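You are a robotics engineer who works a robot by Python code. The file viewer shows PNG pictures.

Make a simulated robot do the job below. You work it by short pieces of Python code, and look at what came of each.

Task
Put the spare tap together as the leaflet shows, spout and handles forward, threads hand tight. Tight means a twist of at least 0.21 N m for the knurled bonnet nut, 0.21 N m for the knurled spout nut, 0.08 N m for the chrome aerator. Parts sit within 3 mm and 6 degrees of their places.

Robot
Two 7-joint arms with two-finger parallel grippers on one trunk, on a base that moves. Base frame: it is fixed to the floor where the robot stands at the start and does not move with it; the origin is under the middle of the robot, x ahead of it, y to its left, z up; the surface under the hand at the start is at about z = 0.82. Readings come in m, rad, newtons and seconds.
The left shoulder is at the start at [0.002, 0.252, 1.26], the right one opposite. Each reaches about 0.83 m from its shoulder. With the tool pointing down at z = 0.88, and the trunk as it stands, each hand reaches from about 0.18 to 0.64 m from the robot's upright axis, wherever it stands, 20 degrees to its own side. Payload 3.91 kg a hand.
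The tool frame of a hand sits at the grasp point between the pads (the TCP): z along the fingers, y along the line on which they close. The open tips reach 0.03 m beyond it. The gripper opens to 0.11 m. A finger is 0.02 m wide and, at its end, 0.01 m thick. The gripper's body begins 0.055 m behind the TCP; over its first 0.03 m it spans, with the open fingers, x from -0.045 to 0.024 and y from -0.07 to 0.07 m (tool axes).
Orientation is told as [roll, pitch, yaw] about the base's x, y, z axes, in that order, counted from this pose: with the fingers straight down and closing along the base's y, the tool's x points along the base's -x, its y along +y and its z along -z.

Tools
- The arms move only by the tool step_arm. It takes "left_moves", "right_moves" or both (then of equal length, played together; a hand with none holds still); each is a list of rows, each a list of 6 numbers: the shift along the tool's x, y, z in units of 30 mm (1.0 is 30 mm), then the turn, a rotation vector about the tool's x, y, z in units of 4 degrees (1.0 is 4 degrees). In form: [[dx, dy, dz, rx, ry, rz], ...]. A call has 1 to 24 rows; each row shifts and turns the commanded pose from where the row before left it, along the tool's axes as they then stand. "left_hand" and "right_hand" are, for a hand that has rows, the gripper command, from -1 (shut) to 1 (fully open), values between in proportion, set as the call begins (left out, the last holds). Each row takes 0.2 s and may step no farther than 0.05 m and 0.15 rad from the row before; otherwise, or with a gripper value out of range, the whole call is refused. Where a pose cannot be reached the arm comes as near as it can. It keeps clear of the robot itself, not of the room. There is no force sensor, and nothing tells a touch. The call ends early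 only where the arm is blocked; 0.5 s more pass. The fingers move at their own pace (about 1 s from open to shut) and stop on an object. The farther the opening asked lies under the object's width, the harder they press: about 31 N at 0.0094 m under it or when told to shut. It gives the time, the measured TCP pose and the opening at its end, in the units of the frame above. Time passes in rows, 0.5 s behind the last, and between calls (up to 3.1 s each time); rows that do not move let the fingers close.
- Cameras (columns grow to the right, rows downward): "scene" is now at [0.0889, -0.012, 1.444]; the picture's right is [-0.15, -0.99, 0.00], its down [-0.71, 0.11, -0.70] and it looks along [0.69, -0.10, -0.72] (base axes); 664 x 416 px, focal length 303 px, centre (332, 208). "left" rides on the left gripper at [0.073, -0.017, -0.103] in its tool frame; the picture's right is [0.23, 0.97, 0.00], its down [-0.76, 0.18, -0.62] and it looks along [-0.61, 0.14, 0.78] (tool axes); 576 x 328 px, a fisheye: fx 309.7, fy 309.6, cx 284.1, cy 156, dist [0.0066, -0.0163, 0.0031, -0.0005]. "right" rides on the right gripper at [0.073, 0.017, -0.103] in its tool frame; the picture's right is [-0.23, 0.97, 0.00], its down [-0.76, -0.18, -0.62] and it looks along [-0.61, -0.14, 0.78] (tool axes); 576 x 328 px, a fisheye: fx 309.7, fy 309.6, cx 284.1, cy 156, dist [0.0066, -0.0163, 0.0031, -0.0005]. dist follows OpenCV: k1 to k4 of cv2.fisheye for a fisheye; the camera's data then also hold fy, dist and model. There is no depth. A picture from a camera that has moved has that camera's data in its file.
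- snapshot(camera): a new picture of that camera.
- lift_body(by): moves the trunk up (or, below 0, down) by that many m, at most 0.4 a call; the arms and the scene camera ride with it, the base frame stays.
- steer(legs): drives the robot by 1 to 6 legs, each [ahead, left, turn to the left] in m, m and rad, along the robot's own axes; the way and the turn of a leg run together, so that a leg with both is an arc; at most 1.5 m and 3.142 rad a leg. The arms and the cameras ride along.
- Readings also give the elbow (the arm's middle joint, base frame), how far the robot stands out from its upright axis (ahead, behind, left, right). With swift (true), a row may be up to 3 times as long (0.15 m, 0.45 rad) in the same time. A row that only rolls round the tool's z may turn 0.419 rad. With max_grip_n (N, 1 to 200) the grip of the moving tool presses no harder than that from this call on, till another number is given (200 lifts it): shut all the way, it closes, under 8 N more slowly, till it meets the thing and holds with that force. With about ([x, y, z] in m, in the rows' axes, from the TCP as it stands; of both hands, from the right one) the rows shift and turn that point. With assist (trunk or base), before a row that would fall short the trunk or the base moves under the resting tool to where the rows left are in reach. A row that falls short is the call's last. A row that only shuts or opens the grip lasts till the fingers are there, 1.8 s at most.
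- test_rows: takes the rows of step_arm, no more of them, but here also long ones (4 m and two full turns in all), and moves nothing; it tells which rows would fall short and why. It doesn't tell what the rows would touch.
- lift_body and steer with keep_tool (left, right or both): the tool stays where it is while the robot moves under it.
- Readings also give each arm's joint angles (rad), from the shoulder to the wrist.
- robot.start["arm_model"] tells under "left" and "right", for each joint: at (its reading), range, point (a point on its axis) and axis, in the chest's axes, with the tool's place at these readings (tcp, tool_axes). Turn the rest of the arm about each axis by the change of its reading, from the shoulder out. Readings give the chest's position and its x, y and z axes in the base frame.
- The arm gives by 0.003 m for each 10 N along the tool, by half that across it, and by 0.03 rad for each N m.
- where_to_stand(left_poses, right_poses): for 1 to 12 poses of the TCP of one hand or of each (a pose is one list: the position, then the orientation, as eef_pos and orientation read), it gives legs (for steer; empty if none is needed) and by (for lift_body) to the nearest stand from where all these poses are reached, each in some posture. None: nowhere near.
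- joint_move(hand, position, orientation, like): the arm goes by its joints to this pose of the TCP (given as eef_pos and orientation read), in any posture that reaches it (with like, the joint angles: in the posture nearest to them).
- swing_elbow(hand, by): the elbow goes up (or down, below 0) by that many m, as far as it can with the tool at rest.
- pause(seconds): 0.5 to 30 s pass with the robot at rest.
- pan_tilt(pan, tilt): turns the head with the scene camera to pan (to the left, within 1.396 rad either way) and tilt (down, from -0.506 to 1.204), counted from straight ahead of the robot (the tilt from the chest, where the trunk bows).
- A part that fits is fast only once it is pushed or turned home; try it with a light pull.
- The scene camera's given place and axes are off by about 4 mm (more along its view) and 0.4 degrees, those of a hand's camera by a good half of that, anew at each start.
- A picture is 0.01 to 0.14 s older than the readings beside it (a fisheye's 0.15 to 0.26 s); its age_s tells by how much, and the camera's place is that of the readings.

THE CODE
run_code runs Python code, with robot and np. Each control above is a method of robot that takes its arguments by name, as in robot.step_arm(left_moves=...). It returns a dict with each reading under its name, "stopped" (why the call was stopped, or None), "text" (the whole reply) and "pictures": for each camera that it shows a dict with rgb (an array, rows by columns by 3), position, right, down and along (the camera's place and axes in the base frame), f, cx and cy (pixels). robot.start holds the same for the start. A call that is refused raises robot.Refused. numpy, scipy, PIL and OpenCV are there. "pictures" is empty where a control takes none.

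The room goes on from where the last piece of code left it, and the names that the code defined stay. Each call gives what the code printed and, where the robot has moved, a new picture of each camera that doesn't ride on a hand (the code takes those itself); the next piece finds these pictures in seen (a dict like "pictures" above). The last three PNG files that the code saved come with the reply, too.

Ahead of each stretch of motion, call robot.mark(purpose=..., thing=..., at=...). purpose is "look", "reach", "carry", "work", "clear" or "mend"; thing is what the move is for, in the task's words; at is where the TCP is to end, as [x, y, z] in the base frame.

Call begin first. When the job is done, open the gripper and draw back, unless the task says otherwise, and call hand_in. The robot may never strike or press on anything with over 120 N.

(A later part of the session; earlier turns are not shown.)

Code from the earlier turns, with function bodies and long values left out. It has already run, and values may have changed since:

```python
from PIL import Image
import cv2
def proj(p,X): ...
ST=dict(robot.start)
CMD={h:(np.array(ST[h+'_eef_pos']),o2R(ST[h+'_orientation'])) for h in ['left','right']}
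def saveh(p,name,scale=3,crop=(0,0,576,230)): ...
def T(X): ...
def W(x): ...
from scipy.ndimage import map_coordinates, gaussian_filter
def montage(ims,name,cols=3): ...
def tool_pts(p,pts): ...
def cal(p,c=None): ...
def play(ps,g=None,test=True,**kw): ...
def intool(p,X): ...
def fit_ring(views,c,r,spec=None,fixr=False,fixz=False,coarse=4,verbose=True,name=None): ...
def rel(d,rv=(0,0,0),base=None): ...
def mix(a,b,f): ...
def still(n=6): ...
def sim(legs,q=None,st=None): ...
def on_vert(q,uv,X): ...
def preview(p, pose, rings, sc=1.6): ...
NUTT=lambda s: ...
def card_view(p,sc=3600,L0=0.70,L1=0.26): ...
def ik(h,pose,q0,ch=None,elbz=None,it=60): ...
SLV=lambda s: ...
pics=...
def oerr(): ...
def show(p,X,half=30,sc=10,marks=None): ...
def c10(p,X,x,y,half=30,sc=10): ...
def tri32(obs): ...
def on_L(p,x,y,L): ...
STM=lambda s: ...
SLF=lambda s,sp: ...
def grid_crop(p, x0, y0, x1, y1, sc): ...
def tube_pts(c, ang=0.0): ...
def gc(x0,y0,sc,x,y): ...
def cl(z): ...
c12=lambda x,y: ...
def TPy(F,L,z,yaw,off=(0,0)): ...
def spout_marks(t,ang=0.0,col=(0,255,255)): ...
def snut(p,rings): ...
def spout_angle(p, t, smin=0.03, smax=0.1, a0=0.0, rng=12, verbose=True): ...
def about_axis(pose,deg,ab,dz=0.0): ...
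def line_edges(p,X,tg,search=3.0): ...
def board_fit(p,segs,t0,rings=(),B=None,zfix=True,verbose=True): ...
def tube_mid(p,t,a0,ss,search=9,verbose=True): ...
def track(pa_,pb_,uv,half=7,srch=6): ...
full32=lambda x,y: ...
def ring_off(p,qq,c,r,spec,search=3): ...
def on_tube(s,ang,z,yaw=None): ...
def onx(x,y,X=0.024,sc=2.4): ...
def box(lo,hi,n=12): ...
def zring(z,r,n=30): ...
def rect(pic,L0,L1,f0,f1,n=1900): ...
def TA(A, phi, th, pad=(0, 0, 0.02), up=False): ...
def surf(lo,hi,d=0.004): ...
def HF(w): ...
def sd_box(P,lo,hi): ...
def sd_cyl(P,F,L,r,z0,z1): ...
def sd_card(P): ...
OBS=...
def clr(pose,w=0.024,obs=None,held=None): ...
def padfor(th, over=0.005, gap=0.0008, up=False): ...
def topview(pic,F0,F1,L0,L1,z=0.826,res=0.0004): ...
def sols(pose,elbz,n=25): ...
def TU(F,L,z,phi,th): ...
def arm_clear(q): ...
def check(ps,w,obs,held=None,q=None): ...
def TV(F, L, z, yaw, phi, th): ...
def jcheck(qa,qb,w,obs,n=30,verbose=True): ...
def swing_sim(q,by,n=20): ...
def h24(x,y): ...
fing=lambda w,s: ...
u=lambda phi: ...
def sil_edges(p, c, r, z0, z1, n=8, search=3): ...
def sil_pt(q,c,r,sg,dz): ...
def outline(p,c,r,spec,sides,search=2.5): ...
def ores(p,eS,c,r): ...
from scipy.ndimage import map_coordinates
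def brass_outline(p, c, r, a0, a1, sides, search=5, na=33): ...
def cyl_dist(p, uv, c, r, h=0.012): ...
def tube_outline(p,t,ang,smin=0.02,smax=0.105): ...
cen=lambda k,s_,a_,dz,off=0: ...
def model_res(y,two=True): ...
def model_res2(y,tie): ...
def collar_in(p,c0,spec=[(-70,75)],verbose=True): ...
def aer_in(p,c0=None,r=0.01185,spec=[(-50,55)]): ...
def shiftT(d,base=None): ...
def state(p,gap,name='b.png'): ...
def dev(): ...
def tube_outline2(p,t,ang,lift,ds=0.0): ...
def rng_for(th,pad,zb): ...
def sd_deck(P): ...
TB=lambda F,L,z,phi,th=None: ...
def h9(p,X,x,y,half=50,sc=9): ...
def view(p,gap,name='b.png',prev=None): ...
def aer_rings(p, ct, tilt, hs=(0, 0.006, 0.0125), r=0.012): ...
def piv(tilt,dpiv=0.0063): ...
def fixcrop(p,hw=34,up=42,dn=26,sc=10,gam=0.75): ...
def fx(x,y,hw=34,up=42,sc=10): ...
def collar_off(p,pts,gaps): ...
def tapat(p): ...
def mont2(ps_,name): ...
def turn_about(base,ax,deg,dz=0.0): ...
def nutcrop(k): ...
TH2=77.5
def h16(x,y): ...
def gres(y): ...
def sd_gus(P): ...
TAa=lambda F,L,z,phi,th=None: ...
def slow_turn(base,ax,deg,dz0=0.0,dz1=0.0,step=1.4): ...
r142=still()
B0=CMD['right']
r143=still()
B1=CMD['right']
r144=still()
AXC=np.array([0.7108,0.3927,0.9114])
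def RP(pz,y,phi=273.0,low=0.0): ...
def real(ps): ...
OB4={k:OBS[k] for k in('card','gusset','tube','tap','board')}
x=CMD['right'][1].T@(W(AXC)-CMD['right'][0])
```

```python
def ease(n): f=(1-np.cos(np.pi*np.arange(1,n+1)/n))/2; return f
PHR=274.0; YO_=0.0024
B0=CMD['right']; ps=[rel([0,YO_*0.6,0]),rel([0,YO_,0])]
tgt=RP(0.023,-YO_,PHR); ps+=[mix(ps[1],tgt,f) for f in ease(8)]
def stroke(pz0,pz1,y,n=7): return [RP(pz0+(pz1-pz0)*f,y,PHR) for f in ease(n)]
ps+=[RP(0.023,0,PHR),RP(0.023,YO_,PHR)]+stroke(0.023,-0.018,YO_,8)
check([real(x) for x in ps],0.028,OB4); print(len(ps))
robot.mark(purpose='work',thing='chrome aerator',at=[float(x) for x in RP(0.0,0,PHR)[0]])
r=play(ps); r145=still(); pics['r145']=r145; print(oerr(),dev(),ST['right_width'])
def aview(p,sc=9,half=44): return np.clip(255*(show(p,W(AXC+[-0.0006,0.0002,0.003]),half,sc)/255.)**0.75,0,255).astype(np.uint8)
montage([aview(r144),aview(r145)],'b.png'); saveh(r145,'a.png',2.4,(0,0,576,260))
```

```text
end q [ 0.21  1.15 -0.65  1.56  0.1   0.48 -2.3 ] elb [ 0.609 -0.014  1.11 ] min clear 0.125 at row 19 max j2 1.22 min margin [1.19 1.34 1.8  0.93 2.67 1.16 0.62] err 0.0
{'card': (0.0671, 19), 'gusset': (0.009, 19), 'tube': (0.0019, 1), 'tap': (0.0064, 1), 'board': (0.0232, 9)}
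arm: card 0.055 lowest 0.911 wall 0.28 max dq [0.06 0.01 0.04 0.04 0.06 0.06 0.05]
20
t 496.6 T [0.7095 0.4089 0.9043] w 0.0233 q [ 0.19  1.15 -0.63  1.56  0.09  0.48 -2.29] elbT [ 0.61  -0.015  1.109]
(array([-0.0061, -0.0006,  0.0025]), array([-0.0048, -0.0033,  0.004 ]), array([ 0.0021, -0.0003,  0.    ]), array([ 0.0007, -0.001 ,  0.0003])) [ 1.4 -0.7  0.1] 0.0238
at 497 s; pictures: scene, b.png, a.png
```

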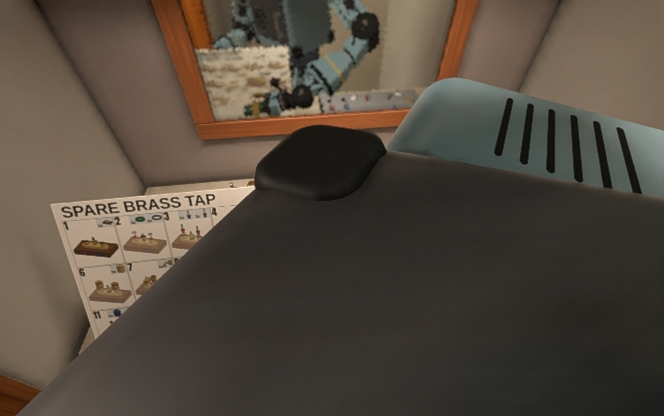

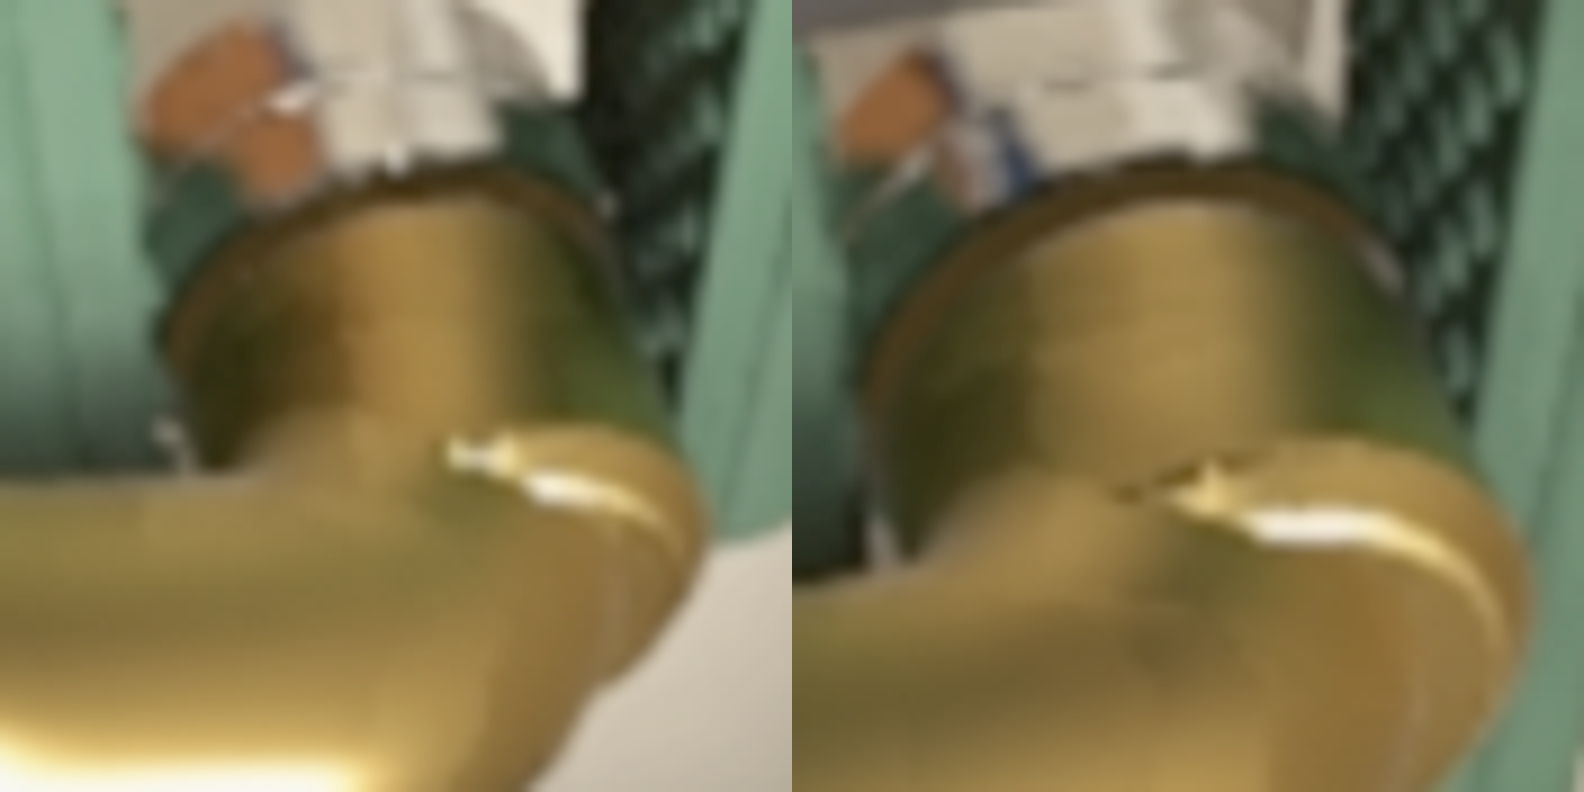

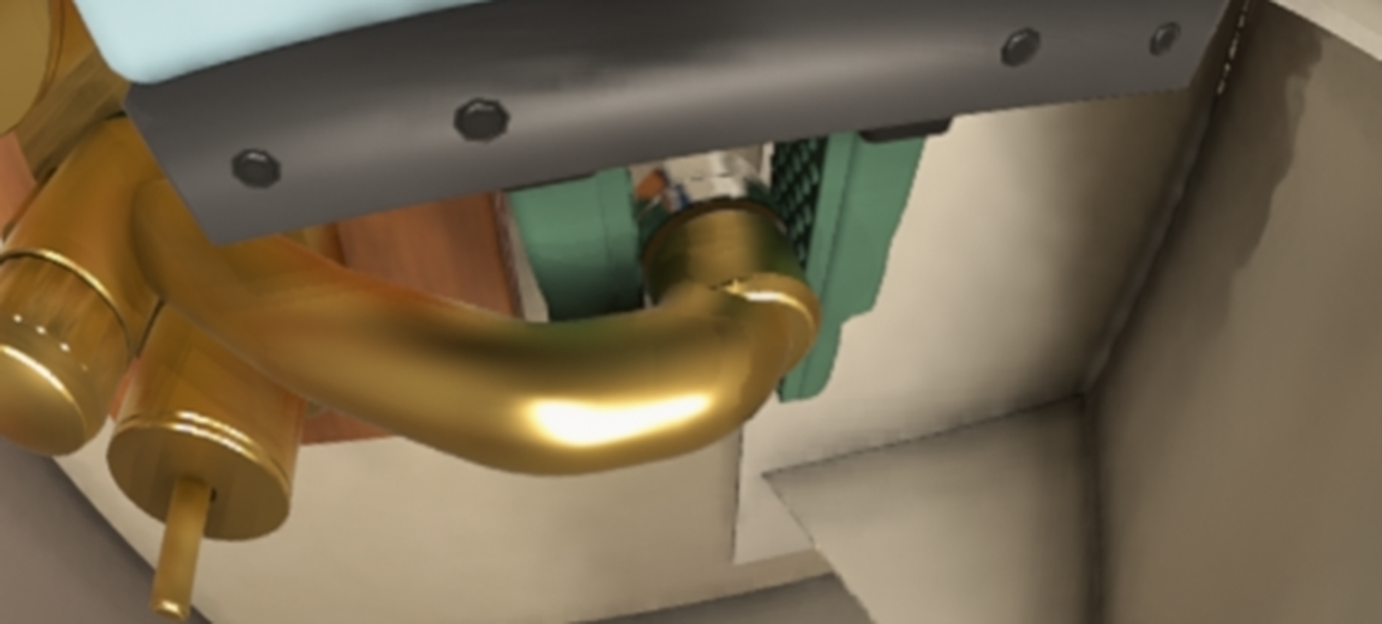

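```python
def gap_of(p,c0=None,verbose=True,prof=False):
    q=cal(p); c0=W([0.7100,0.3929,0.9149]) if c0 is None else c0
    I=p['rgbf']; L_=I.mean(2); o=np.array(q['position'])
    def profile(c,r,zs,a0=-22,a1=14):
        az=np.arctan2(*(o-c)[1::-1]); an=az+np.radians(np.linspace(a0,a1,19))
        X=c+np.stack([r*np.cos(an)[None]+0*zs[:,None],r*np.sin(an)[None]+0*zs[:,None],zs[:,None]+0*an[None]],-1); uv=proj(q,X.reshape(-1,3))
        return map_coordinates(L_,[uv[:,1],uv[:,0]],order=3).reshape(len(zs),-1).mean(1)
    zs=np.arange(-0.006,0.0061,0.00005); g=np.gradient(gaussian_filter(profile(c0,0.0106,zs),2)); c=c0+[0,0,zs[g.argmax()]]
    c,_=fit_ring([p],c,0.0106,[(-40,40)],fixr=True,fixz=True,coarse=1,verbose=False)
    zs=np.arange(-0.002,0.0021,0.00002); g=np.gradient(gaussian_filter(profile(c,0.0106,zs),5)); zf=zs[g.argmax()]
    zs=np.arange(-0.012,0.0006,0.00002); P_=gaussian_filter(profile(c,0.0119,zs),5); g=np.gradient(P_); m=zs>-0.0045; zt=zs[m][g[m].argmin()]
    if verbose: print('gap',round((zf-zt)*1000,2),'mm; foot',np.round(T(c+[0,0,zf]),4))
    return (zs-zf,P_) if prof else zf-zt
for k in ('r140','r141','r142','r143','r144','r145'): print(k,end=' '); gap_of(pics[k])
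```

```text
r140 gap 1.74 mm; foot [0.7104 0.3926 0.9131]
r141 gap 1.88 mm; foot [0.7108 0.3928 0.9124]
r142 gap 1.8 mm; foot [0.7103 0.393  0.9123]
r143 gap 1.28 mm; foot [0.7101 0.3929 0.9112]
r144 gap 1.2 mm; foot [0.7094 0.3925 0.9124]
r145 gap 1.6 mm; foot [0.7116 0.3931 0.9158]
at 497 s; pictures: none, as the robot has not moved
```

```python
YF,YR=-0.0031,0.0026
r=play([RP(-0.018,0.0012,PHR),RP(-0.018,0,PHR)],0.028,max_grip_n=10.0); print(dev())
r146=still(); pics['r146']=r146; print(ST['right_width']); gap_of(r146)
p=r146; c_,_=fit_ring([p],W([0.7100,0.3929,0.9135]),0.0106,[(-60,60)],fixr=True,fixz=True,coarse=4,verbose=False); print('collar in tool',intool(p,c_))
montage([aview(r145),aview(r146)],'b.png')
```

```text
t 500.6 T [0.7077 0.4091 0.9047] w 0.0287 q [ 0.19  1.15 -0.64  1.56  0.09  0.48 -2.29] elbT [ 0.607 -0.013  1.108]
[-1.3 -0.2  0.5]
0.0287
gap 1.12 mm; foot [0.7106 0.392  0.9202]
collar in tool [ 0.0043  0.0015 -0.0169]
at 501 s; pictures: scene, b.png
```

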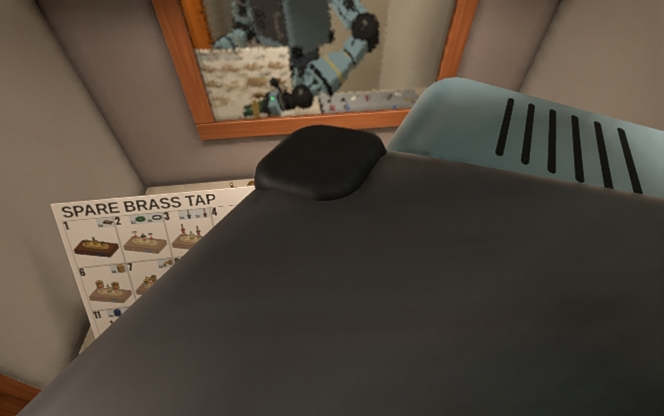

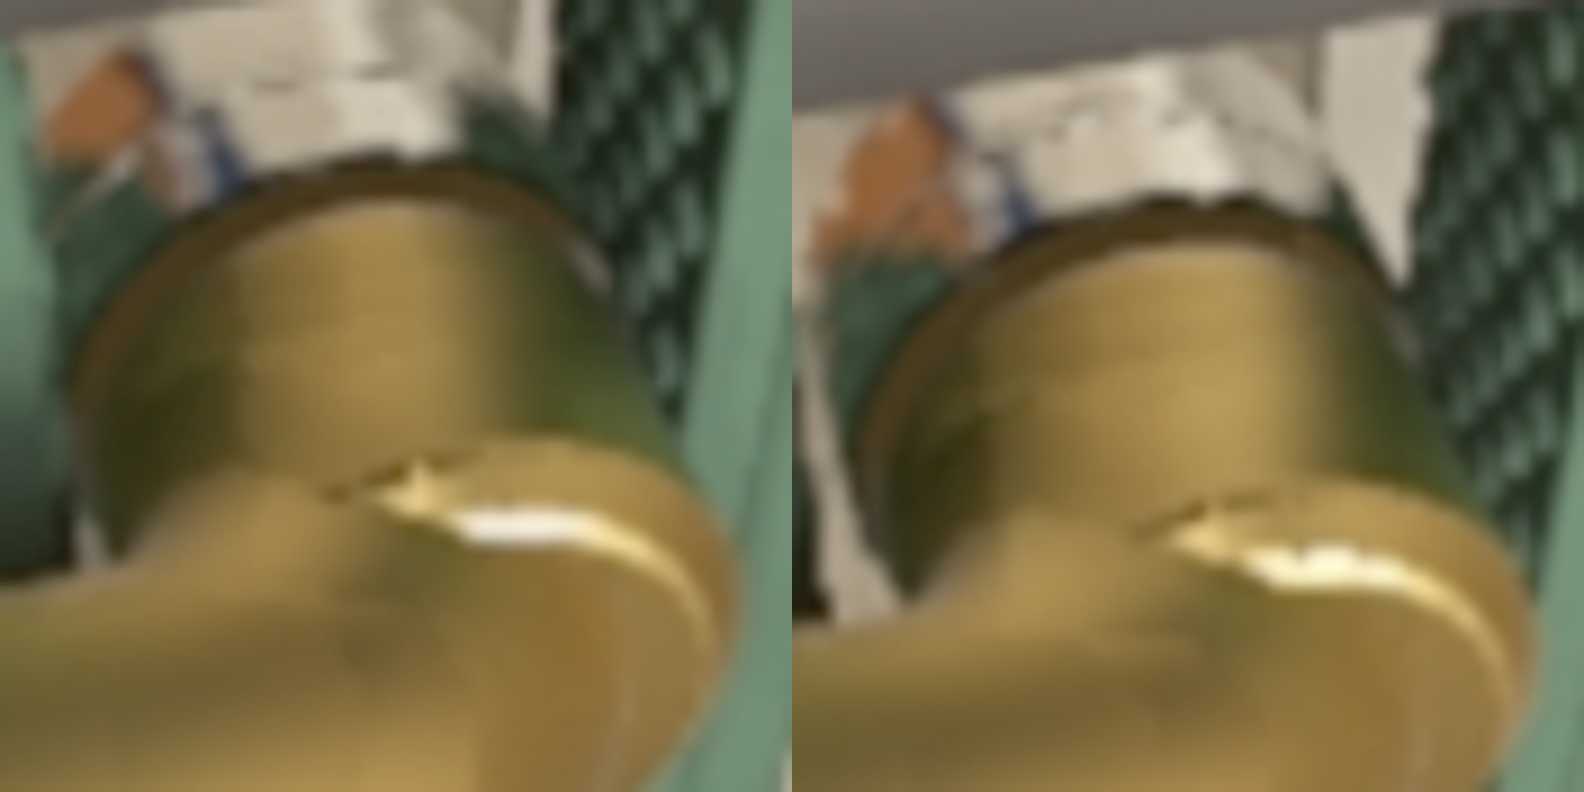

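```python
YF,YR=-0.0042,0.0024
ps=[RP(-0.018,YF*0.6,PHR),RP(-0.018,YF,PHR)]+stroke(-0.018,0.022,YF,8)
r=play(ps); r147=still(); pics['r147']=r147; print(oerr(),dev(),ST['right_width'])
def collar_tool(p):
    q=cal(p); c0=W([0.7103,0.3929,0.9135]); c_,_=fit_ring([p],c0,0.0106,[(-60,60)],fixr=True,fixz=True,coarse=6,verbose=False); return c_
c_=collar_tool(r147); print('collar in tool',intool(r147,c_),T(c_)); gap_of(r147,c_)
def aview(p,sc=9,half=44): return np.clip(255*(show(p,collar_tool(p)-[0,0,0.002],half,sc)/255.)**0.75,0,255).astype(np.uint8)
montage([aview(r144),aview(r147)],'b.png')
```

```text
t 503.3 T [0.7138 0.369  0.9055] w 0.0287 q [ 0.06  1.22 -0.58  1.56  0.2   0.56 -2.38] elbT [ 0.606 -0.031  1.127]
(array([-0.0021, -0.0006,  0.0029]), array([-0.0025, -0.0014,  0.0026]), array([-0.0028, -0.0003,  0.001 ]), array([-0.0022,  0.0009, -0.0006])) [-2.5  0.3  0.2] 0.0287
collar in tool [ 0.0142 -0.0009  0.0197] [0.7118 0.3922 0.9135]
gap 0.82 mm; foot [0.7131 0.3915 0.917 ]
at 504 s; pictures: scene, b.png
```

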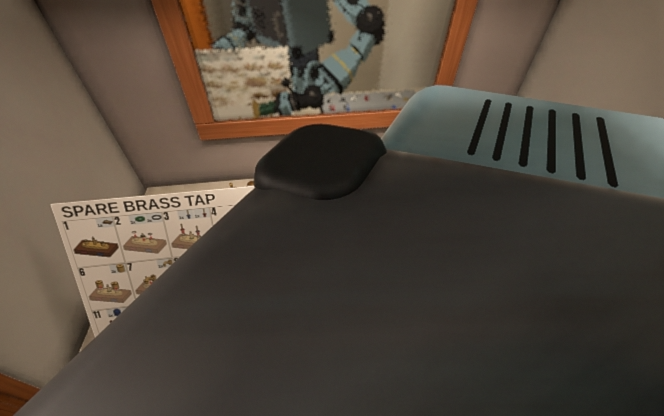

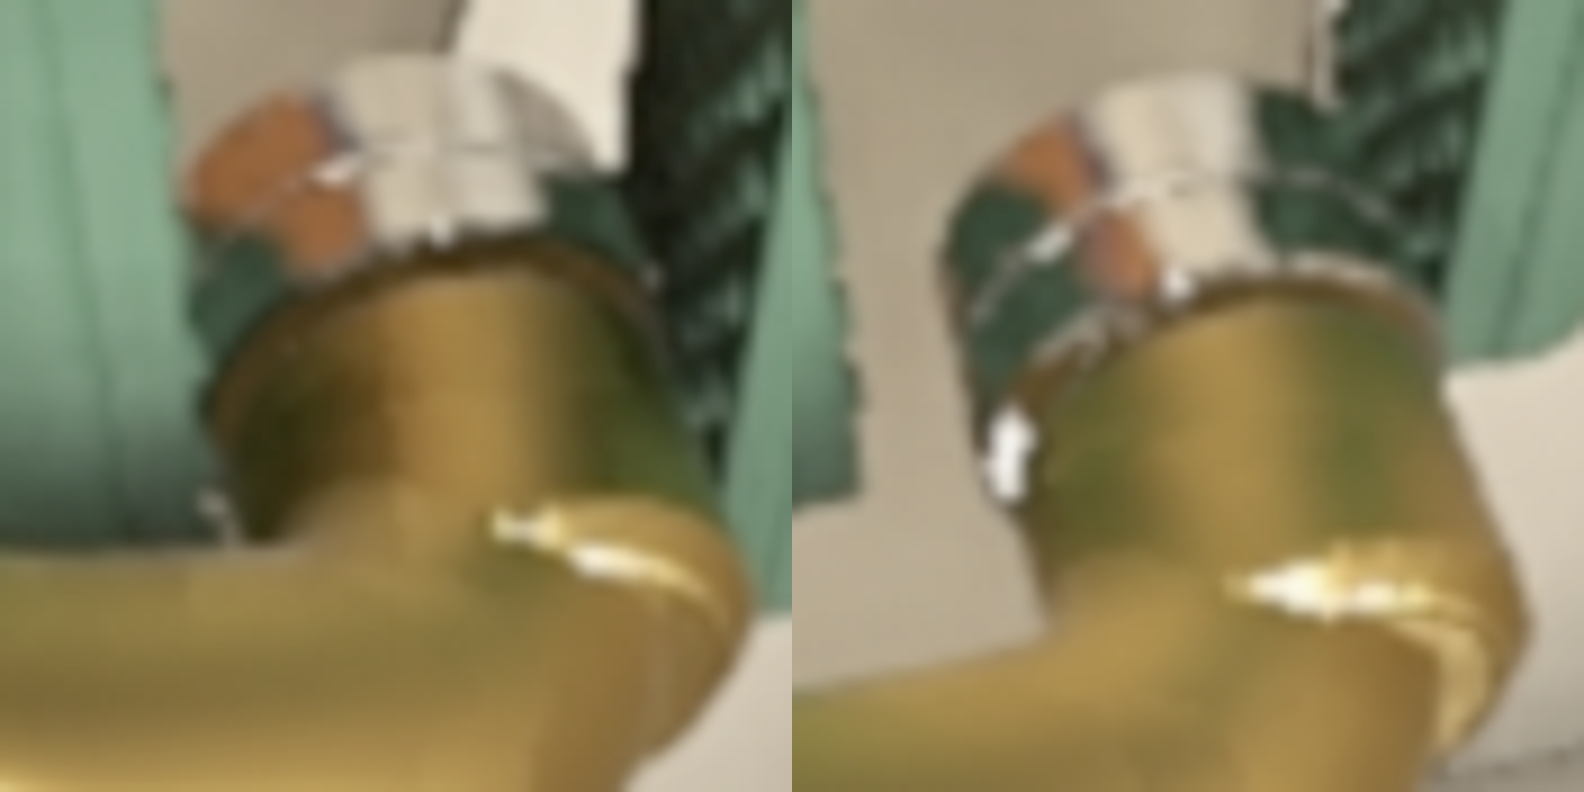

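```python
def unwrap(p,zfoot=0.9149):
    q=cal(p); c=collar_tool(p); o=np.array(q['position']); c=o+(c-o)*(zfoot-o[2])/(c[2]-o[2])
    c,_=fit_ring([p],c,0.0106,[(-55,55)],fixr=True,fixz=True,coarse=1,verbose=False)
    az=np.arctan2(*(o-c)[1::-1]); an=az+np.radians(np.linspace(50,-50,260)); zs=np.linspace(0.003,-0.017,800); r=0.0119
    X=c+np.stack([r*np.cos(an)[None]+0*zs[:,None],r*np.sin(an)[None]+0*zs[:,None],zs[:,None]+0*an[None]],-1); uv=proj(q,X.reshape(-1,3)).reshape(len(zs),-1,2).astype(np.float32)
    a=cv2.remap(p['rgb'],uv[...,0],uv[...,1],cv2.INTER_CUBIC); a=np.clip(255*(a/255.)**0.8,0,255).astype(np.uint8)
    for z_ in np.arange(0,-0.017,-0.002): a[int((0.003-z_)/0.02*799),::8]=(255,0,0)
    return a
montage([unwrap(pics[k]) for k in('r140','r142','r143','r144','r145','r146','r147')],'c.png',7)
```

```text
at 504 s; pictures: c.png
```

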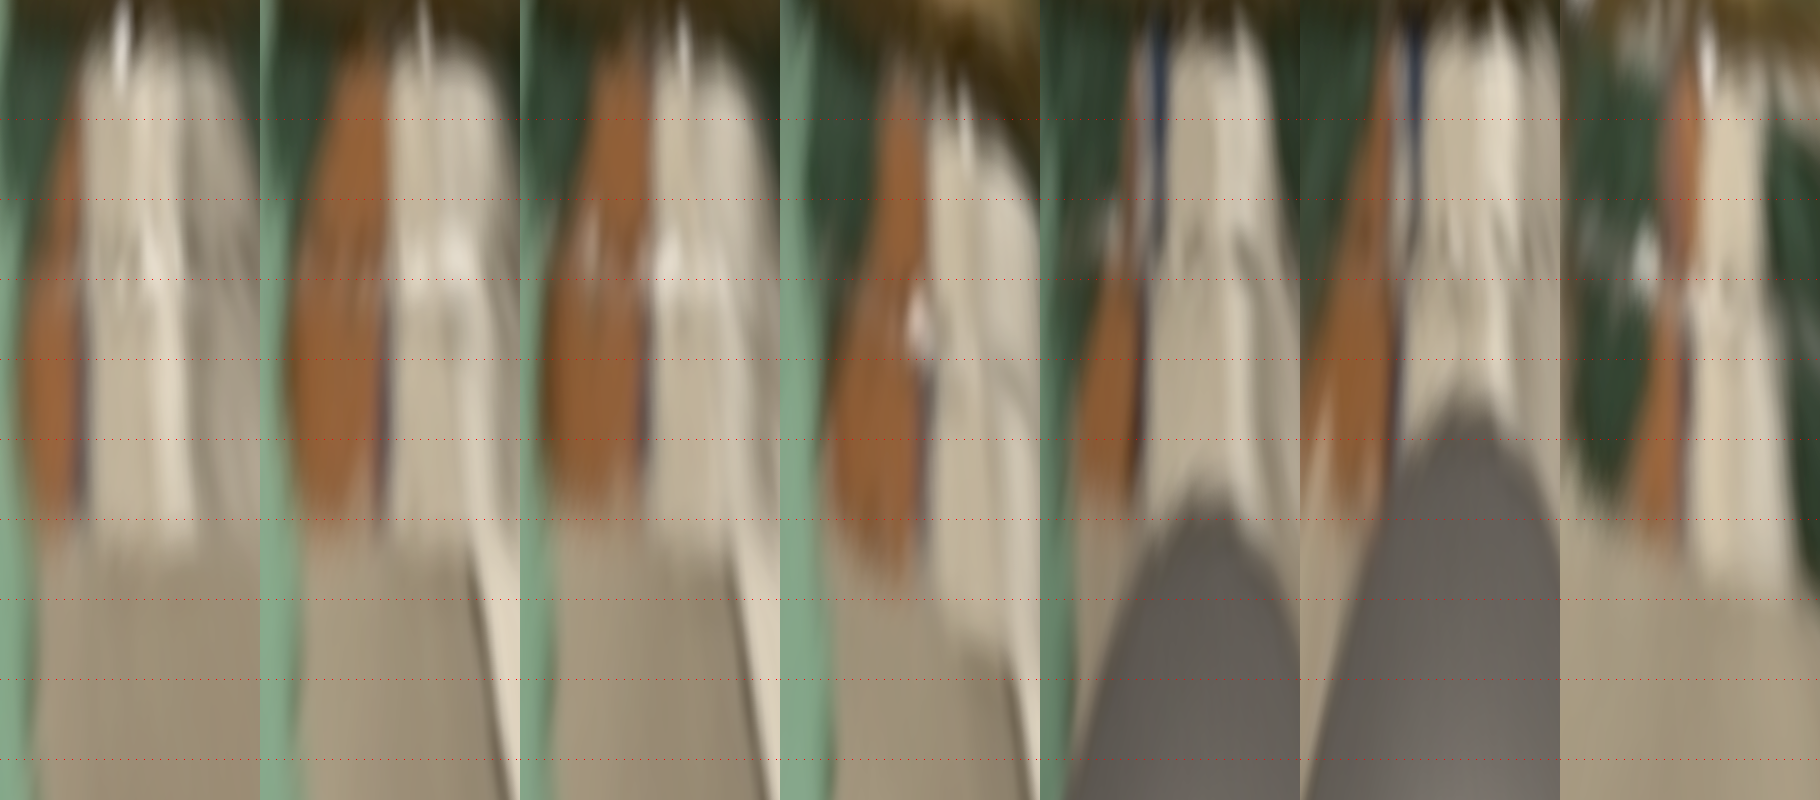

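```python
YR=0.0021
ps=[RP(0.022,-0.001,PHR),RP(0.022,YR,PHR)]+stroke(0.022,-0.018,YR,8)
r=play(ps); r148=still(); pics['r148']=r148; print(oerr(),dev(),ST['right_width'])
def rawcrop(p,uc,vc,hw=42,hh=42,sc=9,gam=0.75):
    M_=np.array([[-1/sc,0,uc+hw],[0,-1/sc,vc+hh]],np.float32); a=cv2.warpAffine(p['rgbf'].astype(np.float32),M_,(2*hw*sc,2*hh*sc),flags=cv2.INTER_CUBIC|cv2.WARP_INVERSE_MAP)
    a=np.clip(255*(np.clip(a,0,255)/255)**gam,0,255).astype(np.uint8)
    for y in range(0,a.shape[0],45): a[y,::7]=(255,0,0)
    return a
def align(pa,pb,uc,vc,box_=(-30,30,-38,2)):
    # shift of the spout's end between two like pictures
    A=pa['rgbf'].astype(np.float32); B=pb['rgbf'].astype(np.float32); x0,x1,y0_,y1=int(uc)+box_[0],int(uc)+box_[1],int(vc)+box_[2],int(vc)+box_[3]
    res=cv2.matchTemplate(B[y0_-10:y1+10,x0-10:x1+10],A[y0_:y1,x0:x1],cv2.TM_CCOEFF_NORMED); j,i=np.unravel_index(res.argmax(),res.shape)
    f=lambda a,b,c:0.5*(a-c)/(a-2*b+c)
    return i-10+f(*res[j,i-1:i+2]),j-10+f(*res[j-1:j+2,i])
UD=proj(cal(r146),tool_pts(r146,[0.004,0.0008,-0.018])); print(UD)
s8=align(r146,r148,*UD); s5=align(r146,r145,*UD); print(s8,s5)
montage([rawcrop(r145,UD[0]+s5[0],UD[1]+s5[1],36,40),rawcrop(r146,*UD,36,40),rawcrop(r148,UD[0]+s8[0],UD[1]+s8[1],36,40)],'b.png')
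```

```text
t 506.2 T [0.7056 0.4097 0.9056] w 0.0284 q [ 0.2   1.15 -0.65  1.56  0.11  0.48 -2.3 ] elbT [ 0.606 -0.012  1.11 ]
(array([-0.0041, -0.0006,  0.0033]), array([-0.002 ,  0.0001,  0.005 ]), array([-0.0018,  0.0003,  0.0013]), array([-0.0013,  0.0007,  0.0002])) [-1.6  0.5  0.8] 0.0285
[278.469  159.3446]
(np.float64(3.9975183405913413), np.float64(3.1552651077508926)) (np.float64(-2.3912124037742615), np.float64(-3.1899875849485397))
at 507 s; pictures: scene, b.png
```

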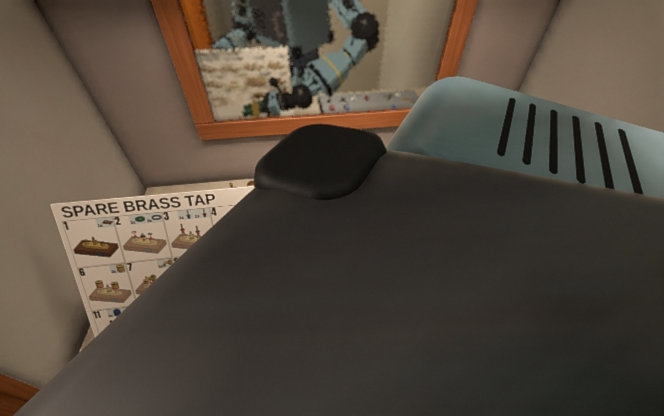

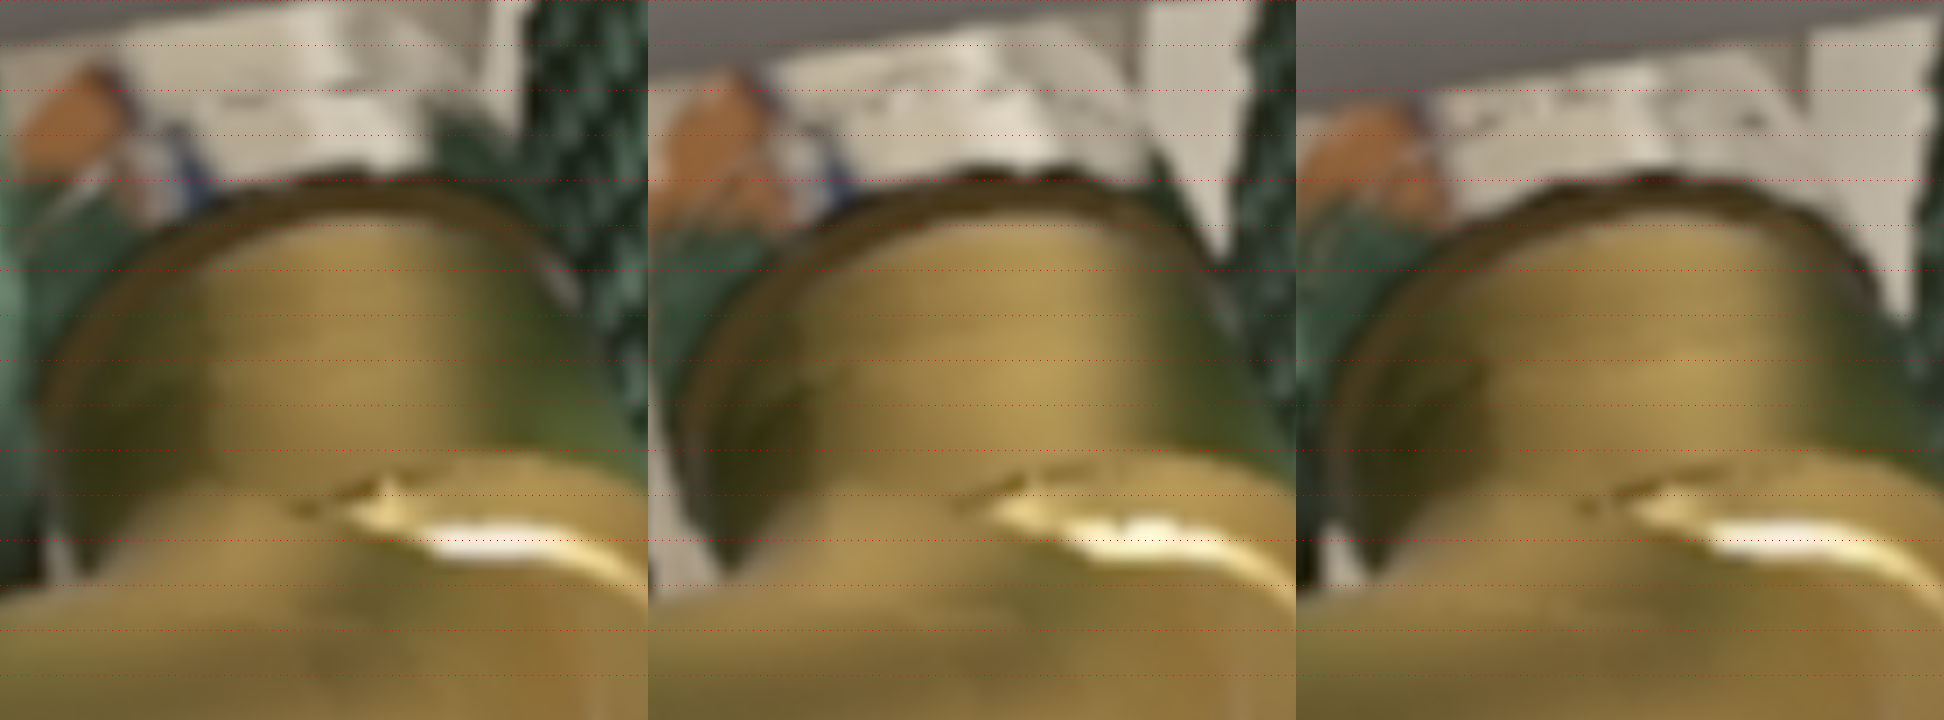

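```python
YF=-0.0039
ps=[RP(-0.018,-0.001,PHR),RP(-0.018,YF,PHR)]+stroke(-0.018,0.022,YF,8)
r=play(ps); r149=still(); pics['r149']=r149; print(oerr(),dev(),ST['right_width'])
US=proj(cal(r147),tool_pts(r147,[0.0135,-0.002,0.021])); print(US)
s9=align(r147,r149,*US,(-28,22,-32,0)); print('spout end',s9)
uvn=proj(cal(r147),W([0.8185,0.388,0.925])); print('nut',uvn,align(r147,r149,*uvn,(-25,25,-20,20)))
montage([rawcrop(r147,*US,40,40,10),rawcrop(r149,US[0]+s9[0],US[1]+s9[1],40,40,10)],'b.png')
```

```text
t 509.2 T [0.7142 0.3695 0.9057] w 0.0289 q [ 0.06  1.21 -0.56  1.56  0.18  0.57 -2.36] elbT [ 0.605 -0.033  1.128]
(array([ 0.0028, -0.0006,  0.002 ]), array([ 0.0015, -0.0002,  0.003 ]), array([-0.0021,  0.0005,  0.0013]), array([-0.0019,  0.0002, -0.001 ])) [-2.   0.3  0.1] 0.029
[268.5317  88.5441]
spout end (np.float64(-0.585222065448761), np.float64(-0.4725009799003601))
nut [507.4564  46.4466] (np.float64(-0.48463648557662964), np.float64(-0.8958477154374123))
at 510 s; pictures: scene, b.png
```

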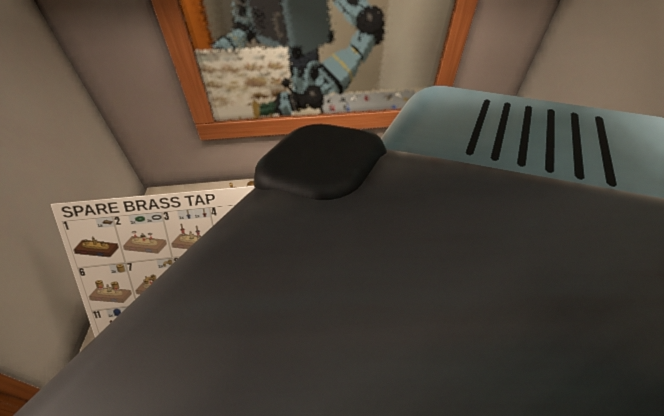

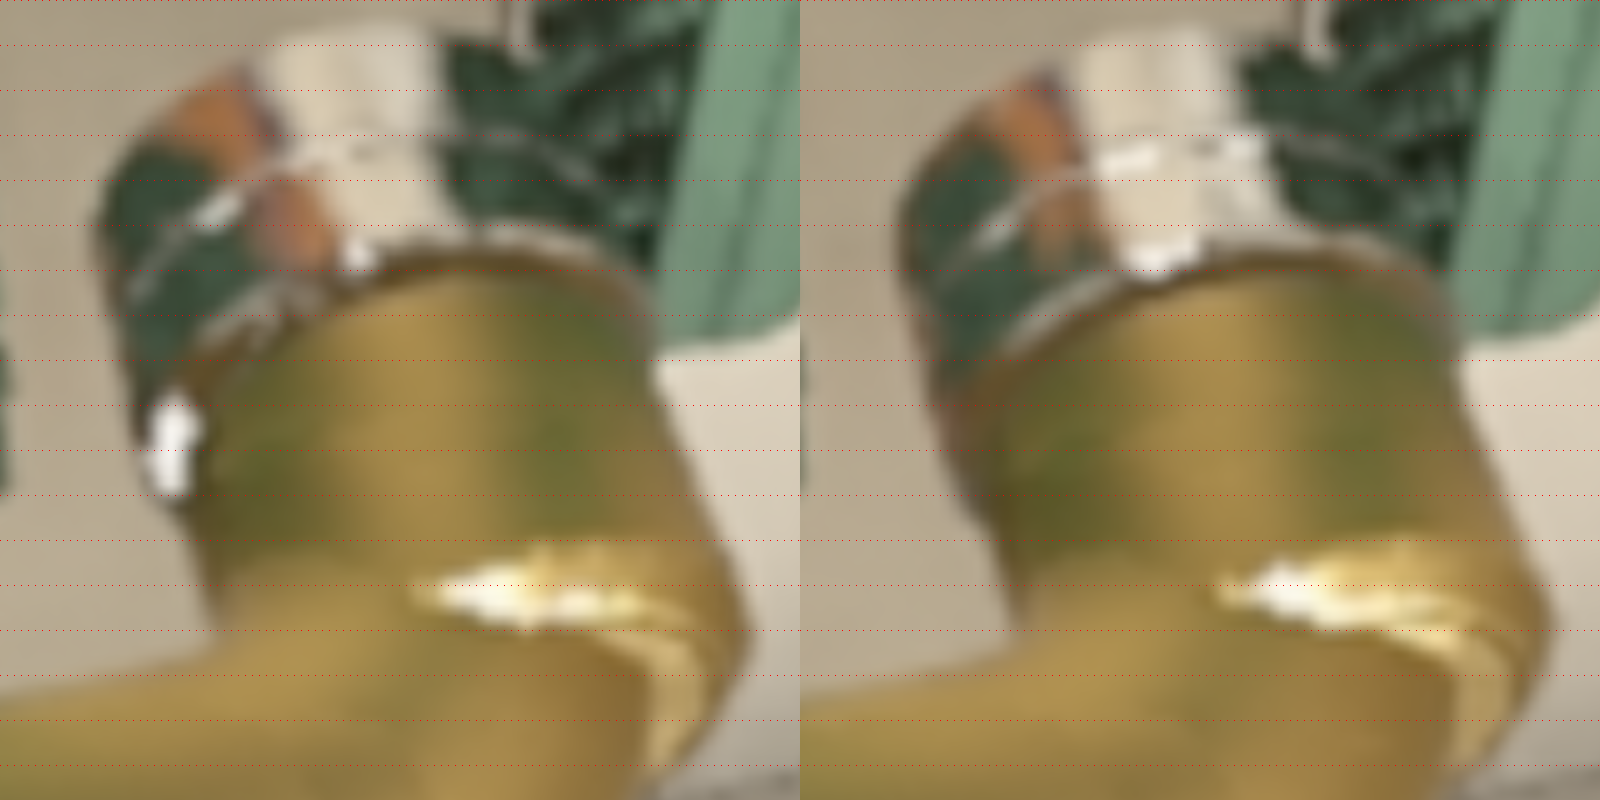

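```python
YR=0.0027
ps=[RP(0.022,-0.001,PHR),RP(0.022,YR,PHR)]+stroke(0.022,-0.018,YR,8)
r=play(ps); r150=still(); pics['r150']=r150; print(oerr(),dev(),ST['right_width'])
s0_=align(r146,r150,*UD); print(s8,s0_)
uvn=proj(cal(r148),W([0.8185,0.388,0.925])); print('nut',uvn,align(r148,r150,*uvn,(-22,12,-20,20)),'end',align(r148,r150,UD[0]+s8[0],UD[1]+s8[1]))
montage([rawcrop(r146,*UD,36,40),rawcrop(r148,UD[0]+s8[0],UD[1]+s8[1],36,40),rawcrop(r150,UD[0]+s0_[0],UD[1]+s0_[1],36,40)],'b.png')
```

```text
t 511.9 T [0.7057 0.4094 0.9045] w 0.0288 q [ 0.19  1.14 -0.64  1.56  0.09  0.48 -2.29] elbT [ 0.607 -0.014  1.109]
(array([0.0009, 0.0004, 0.0025]), array([0.0014, 0.0001, 0.0031]), array([-0.0014, -0.    ,  0.0002]), array([-0.001 , -0.0001, -0.0011])) [-1.2 -0.  -0.4] 0.0288
(np.float64(3.9975183405913413), np.float64(3.1552651077508926)) (np.float64(4.986988862045109), np.float64(1.5528218746185303))
Traceback (most recent call last):
  File "code298", line 6, in <module>
    uvn=proj(cal(r148),W([0.8185,0.388,0.925])); print('nut',uvn,align(r148,r150,*uvn,(-22,12,-20,20)),'end',align(r148,r150,UD[0]+s8[0],UD[1]+s8[1]))
                                                                 ~~~~~^^^^^^^^^^^^^^^^^^^^^^^^^^^^^^^^
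  File "code296", line 15, in align
    return i-10+f(*res[j,i-1:i+2]),j-10+f(*res[j-1:j+2,i])
                ~^^^^^^^^^^^^^^^^^
TypeError: align.<locals>.<lambda>() missing 1 required positional argument: 'c'
at 512 s; pictures: scene
```

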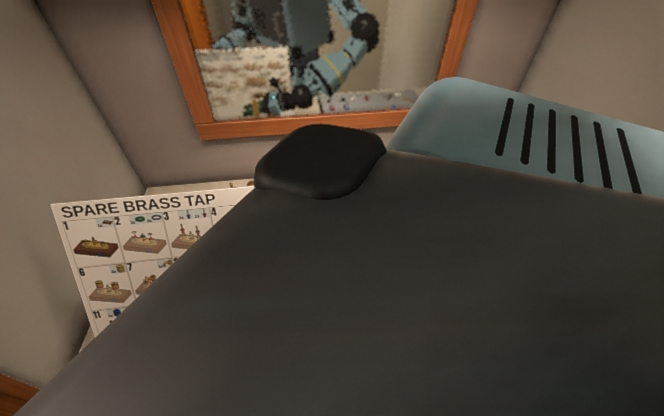

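```python
uvn=proj(cal(r148),W([0.8185,0.439,0.912])); print('sleeve',uvn,align(r148,r150,*uvn,(-25,25,-25,15)),'end',align(r148,r150,UD[0]+s8[0],UD[1]+s8[1]))
montage([rawcrop(r146,*UD,36,40),rawcrop(r148,UD[0]+s8[0],UD[1]+s8[1],36,40),rawcrop(r150,UD[0]+s0_[0],UD[1]+s0_[1],36,40)],'b.png')
def ann(p,uc,vc):
    # width of the dark band, px, over the middle columns
    L_=p['rgbf'].mean(2); out=[]
    for du in np.arange(-10,6,1.0):
        vs=np.arange(vc+10,vc+28,0.05); pr=map_coordinates(L_,[vs,np.full_like(vs,uc+du)],order=3); g=np.gradient(gaussian_filter(pr,4)); i=g.argmin(); j=i+g[i:].argmax(); out.append(vs[j]-vs[i])
    return np.round(np.median(out),2)
print([ann(p_,UD[0]+s_[0],UD[1]+s_[1]) for p_,s_ in((r145,s5),(r146,(0,0)),(r148,s8),(r150,s0_))])
```

```text
sleeve [503.5684  56.1516] (np.float64(0.9037549793720245), np.float64(-1.1695880591869354)) end (np.float64(0.3817690908908844), np.float64(-1.7081207633018494))
[np.float64(5.83), np.float64(6.28), np.float64(5.25), np.float64(4.38)]
at 512 s; pictures: b.png
```

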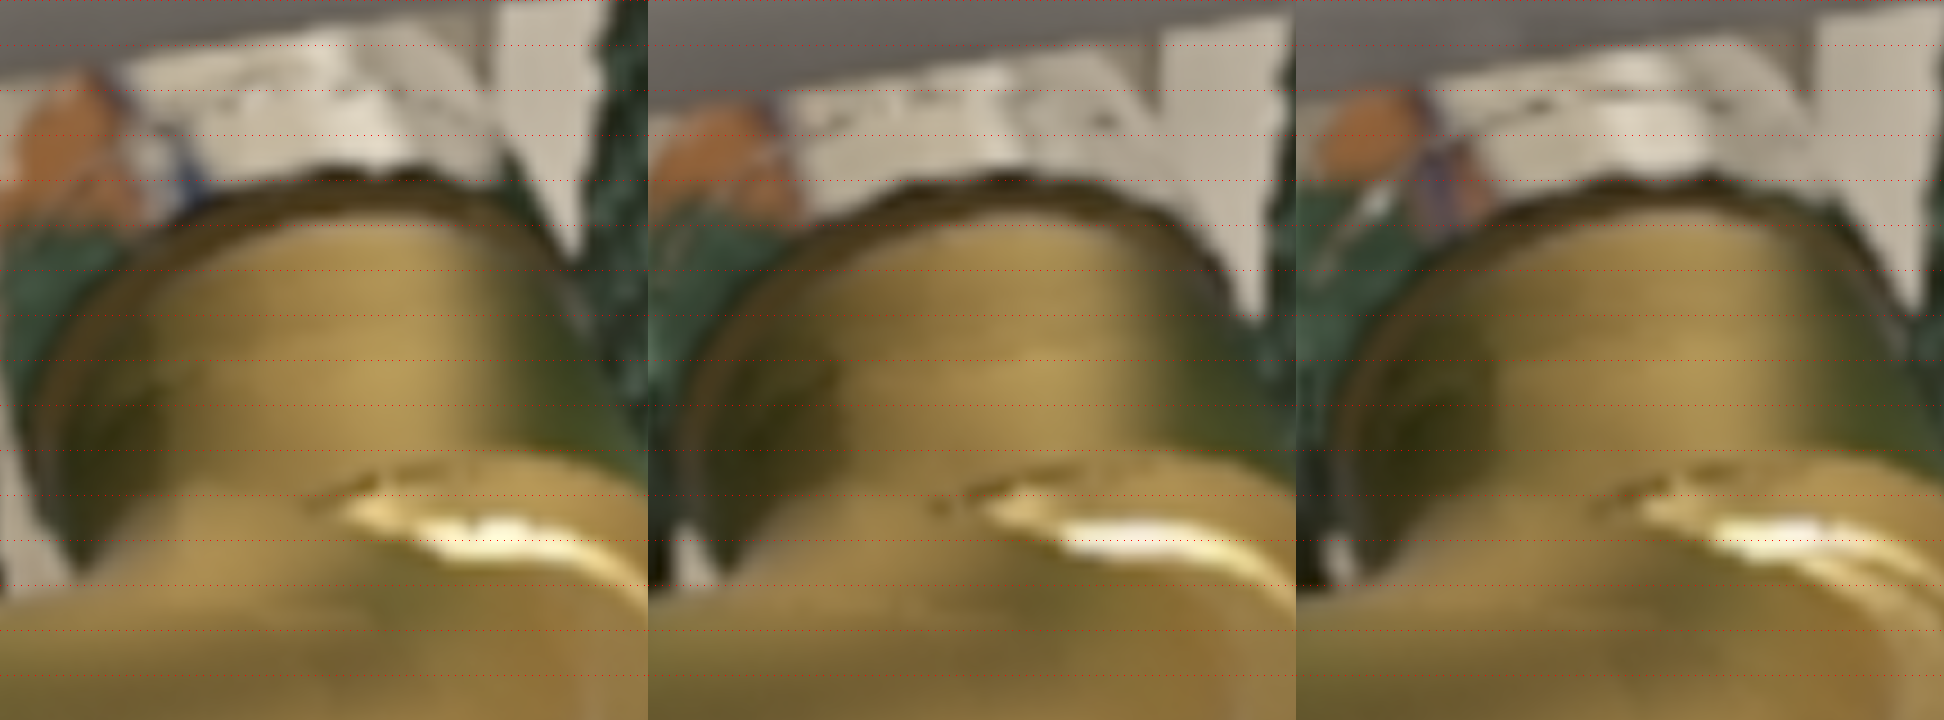

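```python
import inspect
robot.mark(purpose='work',thing='aerator',at=list(map(float,RP(-0.018,YR,PHR)[0])))
print(dev(),oerr())
r=play([RP(-0.018,-0.001,PHR),RP(-0.018,YF,PHR)]+stroke(-0.018,0.022,YF,8)+[RP(0.022,-0.001,PHR),RP(0.022,YR,PHR)]+stroke(0.022,-0.018,YR,8))
print(r['stopped'],dev(),oerr())
p=still(); pics['r151']=p
s=align(pics['r146'],p,*UD); print(s, ann(p,UD[0]+s[0],UD[1]+s[1]))
ims=[]
for k in ['r146','r148','r150','r151']:
    s=align(pics['r146'],pics[k],*UD); ims.append(rawcrop(pics[k],UD[0]+s[0],UD[1]+s[1])); print(k,s,ann(pics[k],UD[0]+s[0],UD[1]+s[1]))
Image.fromarray(np.vstack([np.hstack(ims[:2]),np.hstack(ims[2:])])).save('a.png')
```

```text
[-1.2 -0.  -0.4] (array([0.0009, 0.0004, 0.0025]), array([0.0014, 0.0001, 0.0031]), array([-0.0014, -0.    ,  0.0002]), array([-0.001 , -0.0001, -0.0011]))
t 516.7 T [0.7062 0.4081 0.9055] w 0.0292 q [ 0.2   1.16 -0.65  1.57  0.12  0.48 -2.31] elbT [ 0.609 -0.011  1.11 ]
None [-1.8 -0.5  0.9] (array([-0.0002,  0.0004,  0.0018]), array([0.0003, 0.0009, 0.0023]), array([-0.0008, -0.0013,  0.0011]), array([-0.0027,  0.0003,  0.0006]))
(np.float64(5.889333859086037), np.float64(4.606859266757965)) 3.65
r146 (np.float64(-0.012758353725075722), np.float64(0.006335004698485136)) 6.28
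r148 (np.float64(3.9975183405913413), np.float64(3.1552651077508926)) 5.25
r150 (np.float64(4.986988862045109), np.float64(1.5528218746185303)) 4.38
r151 (np.float64(5.889333859086037), np.float64(4.606859266757965)) 3.65
at 517 s; pictures: scene, a.png
```

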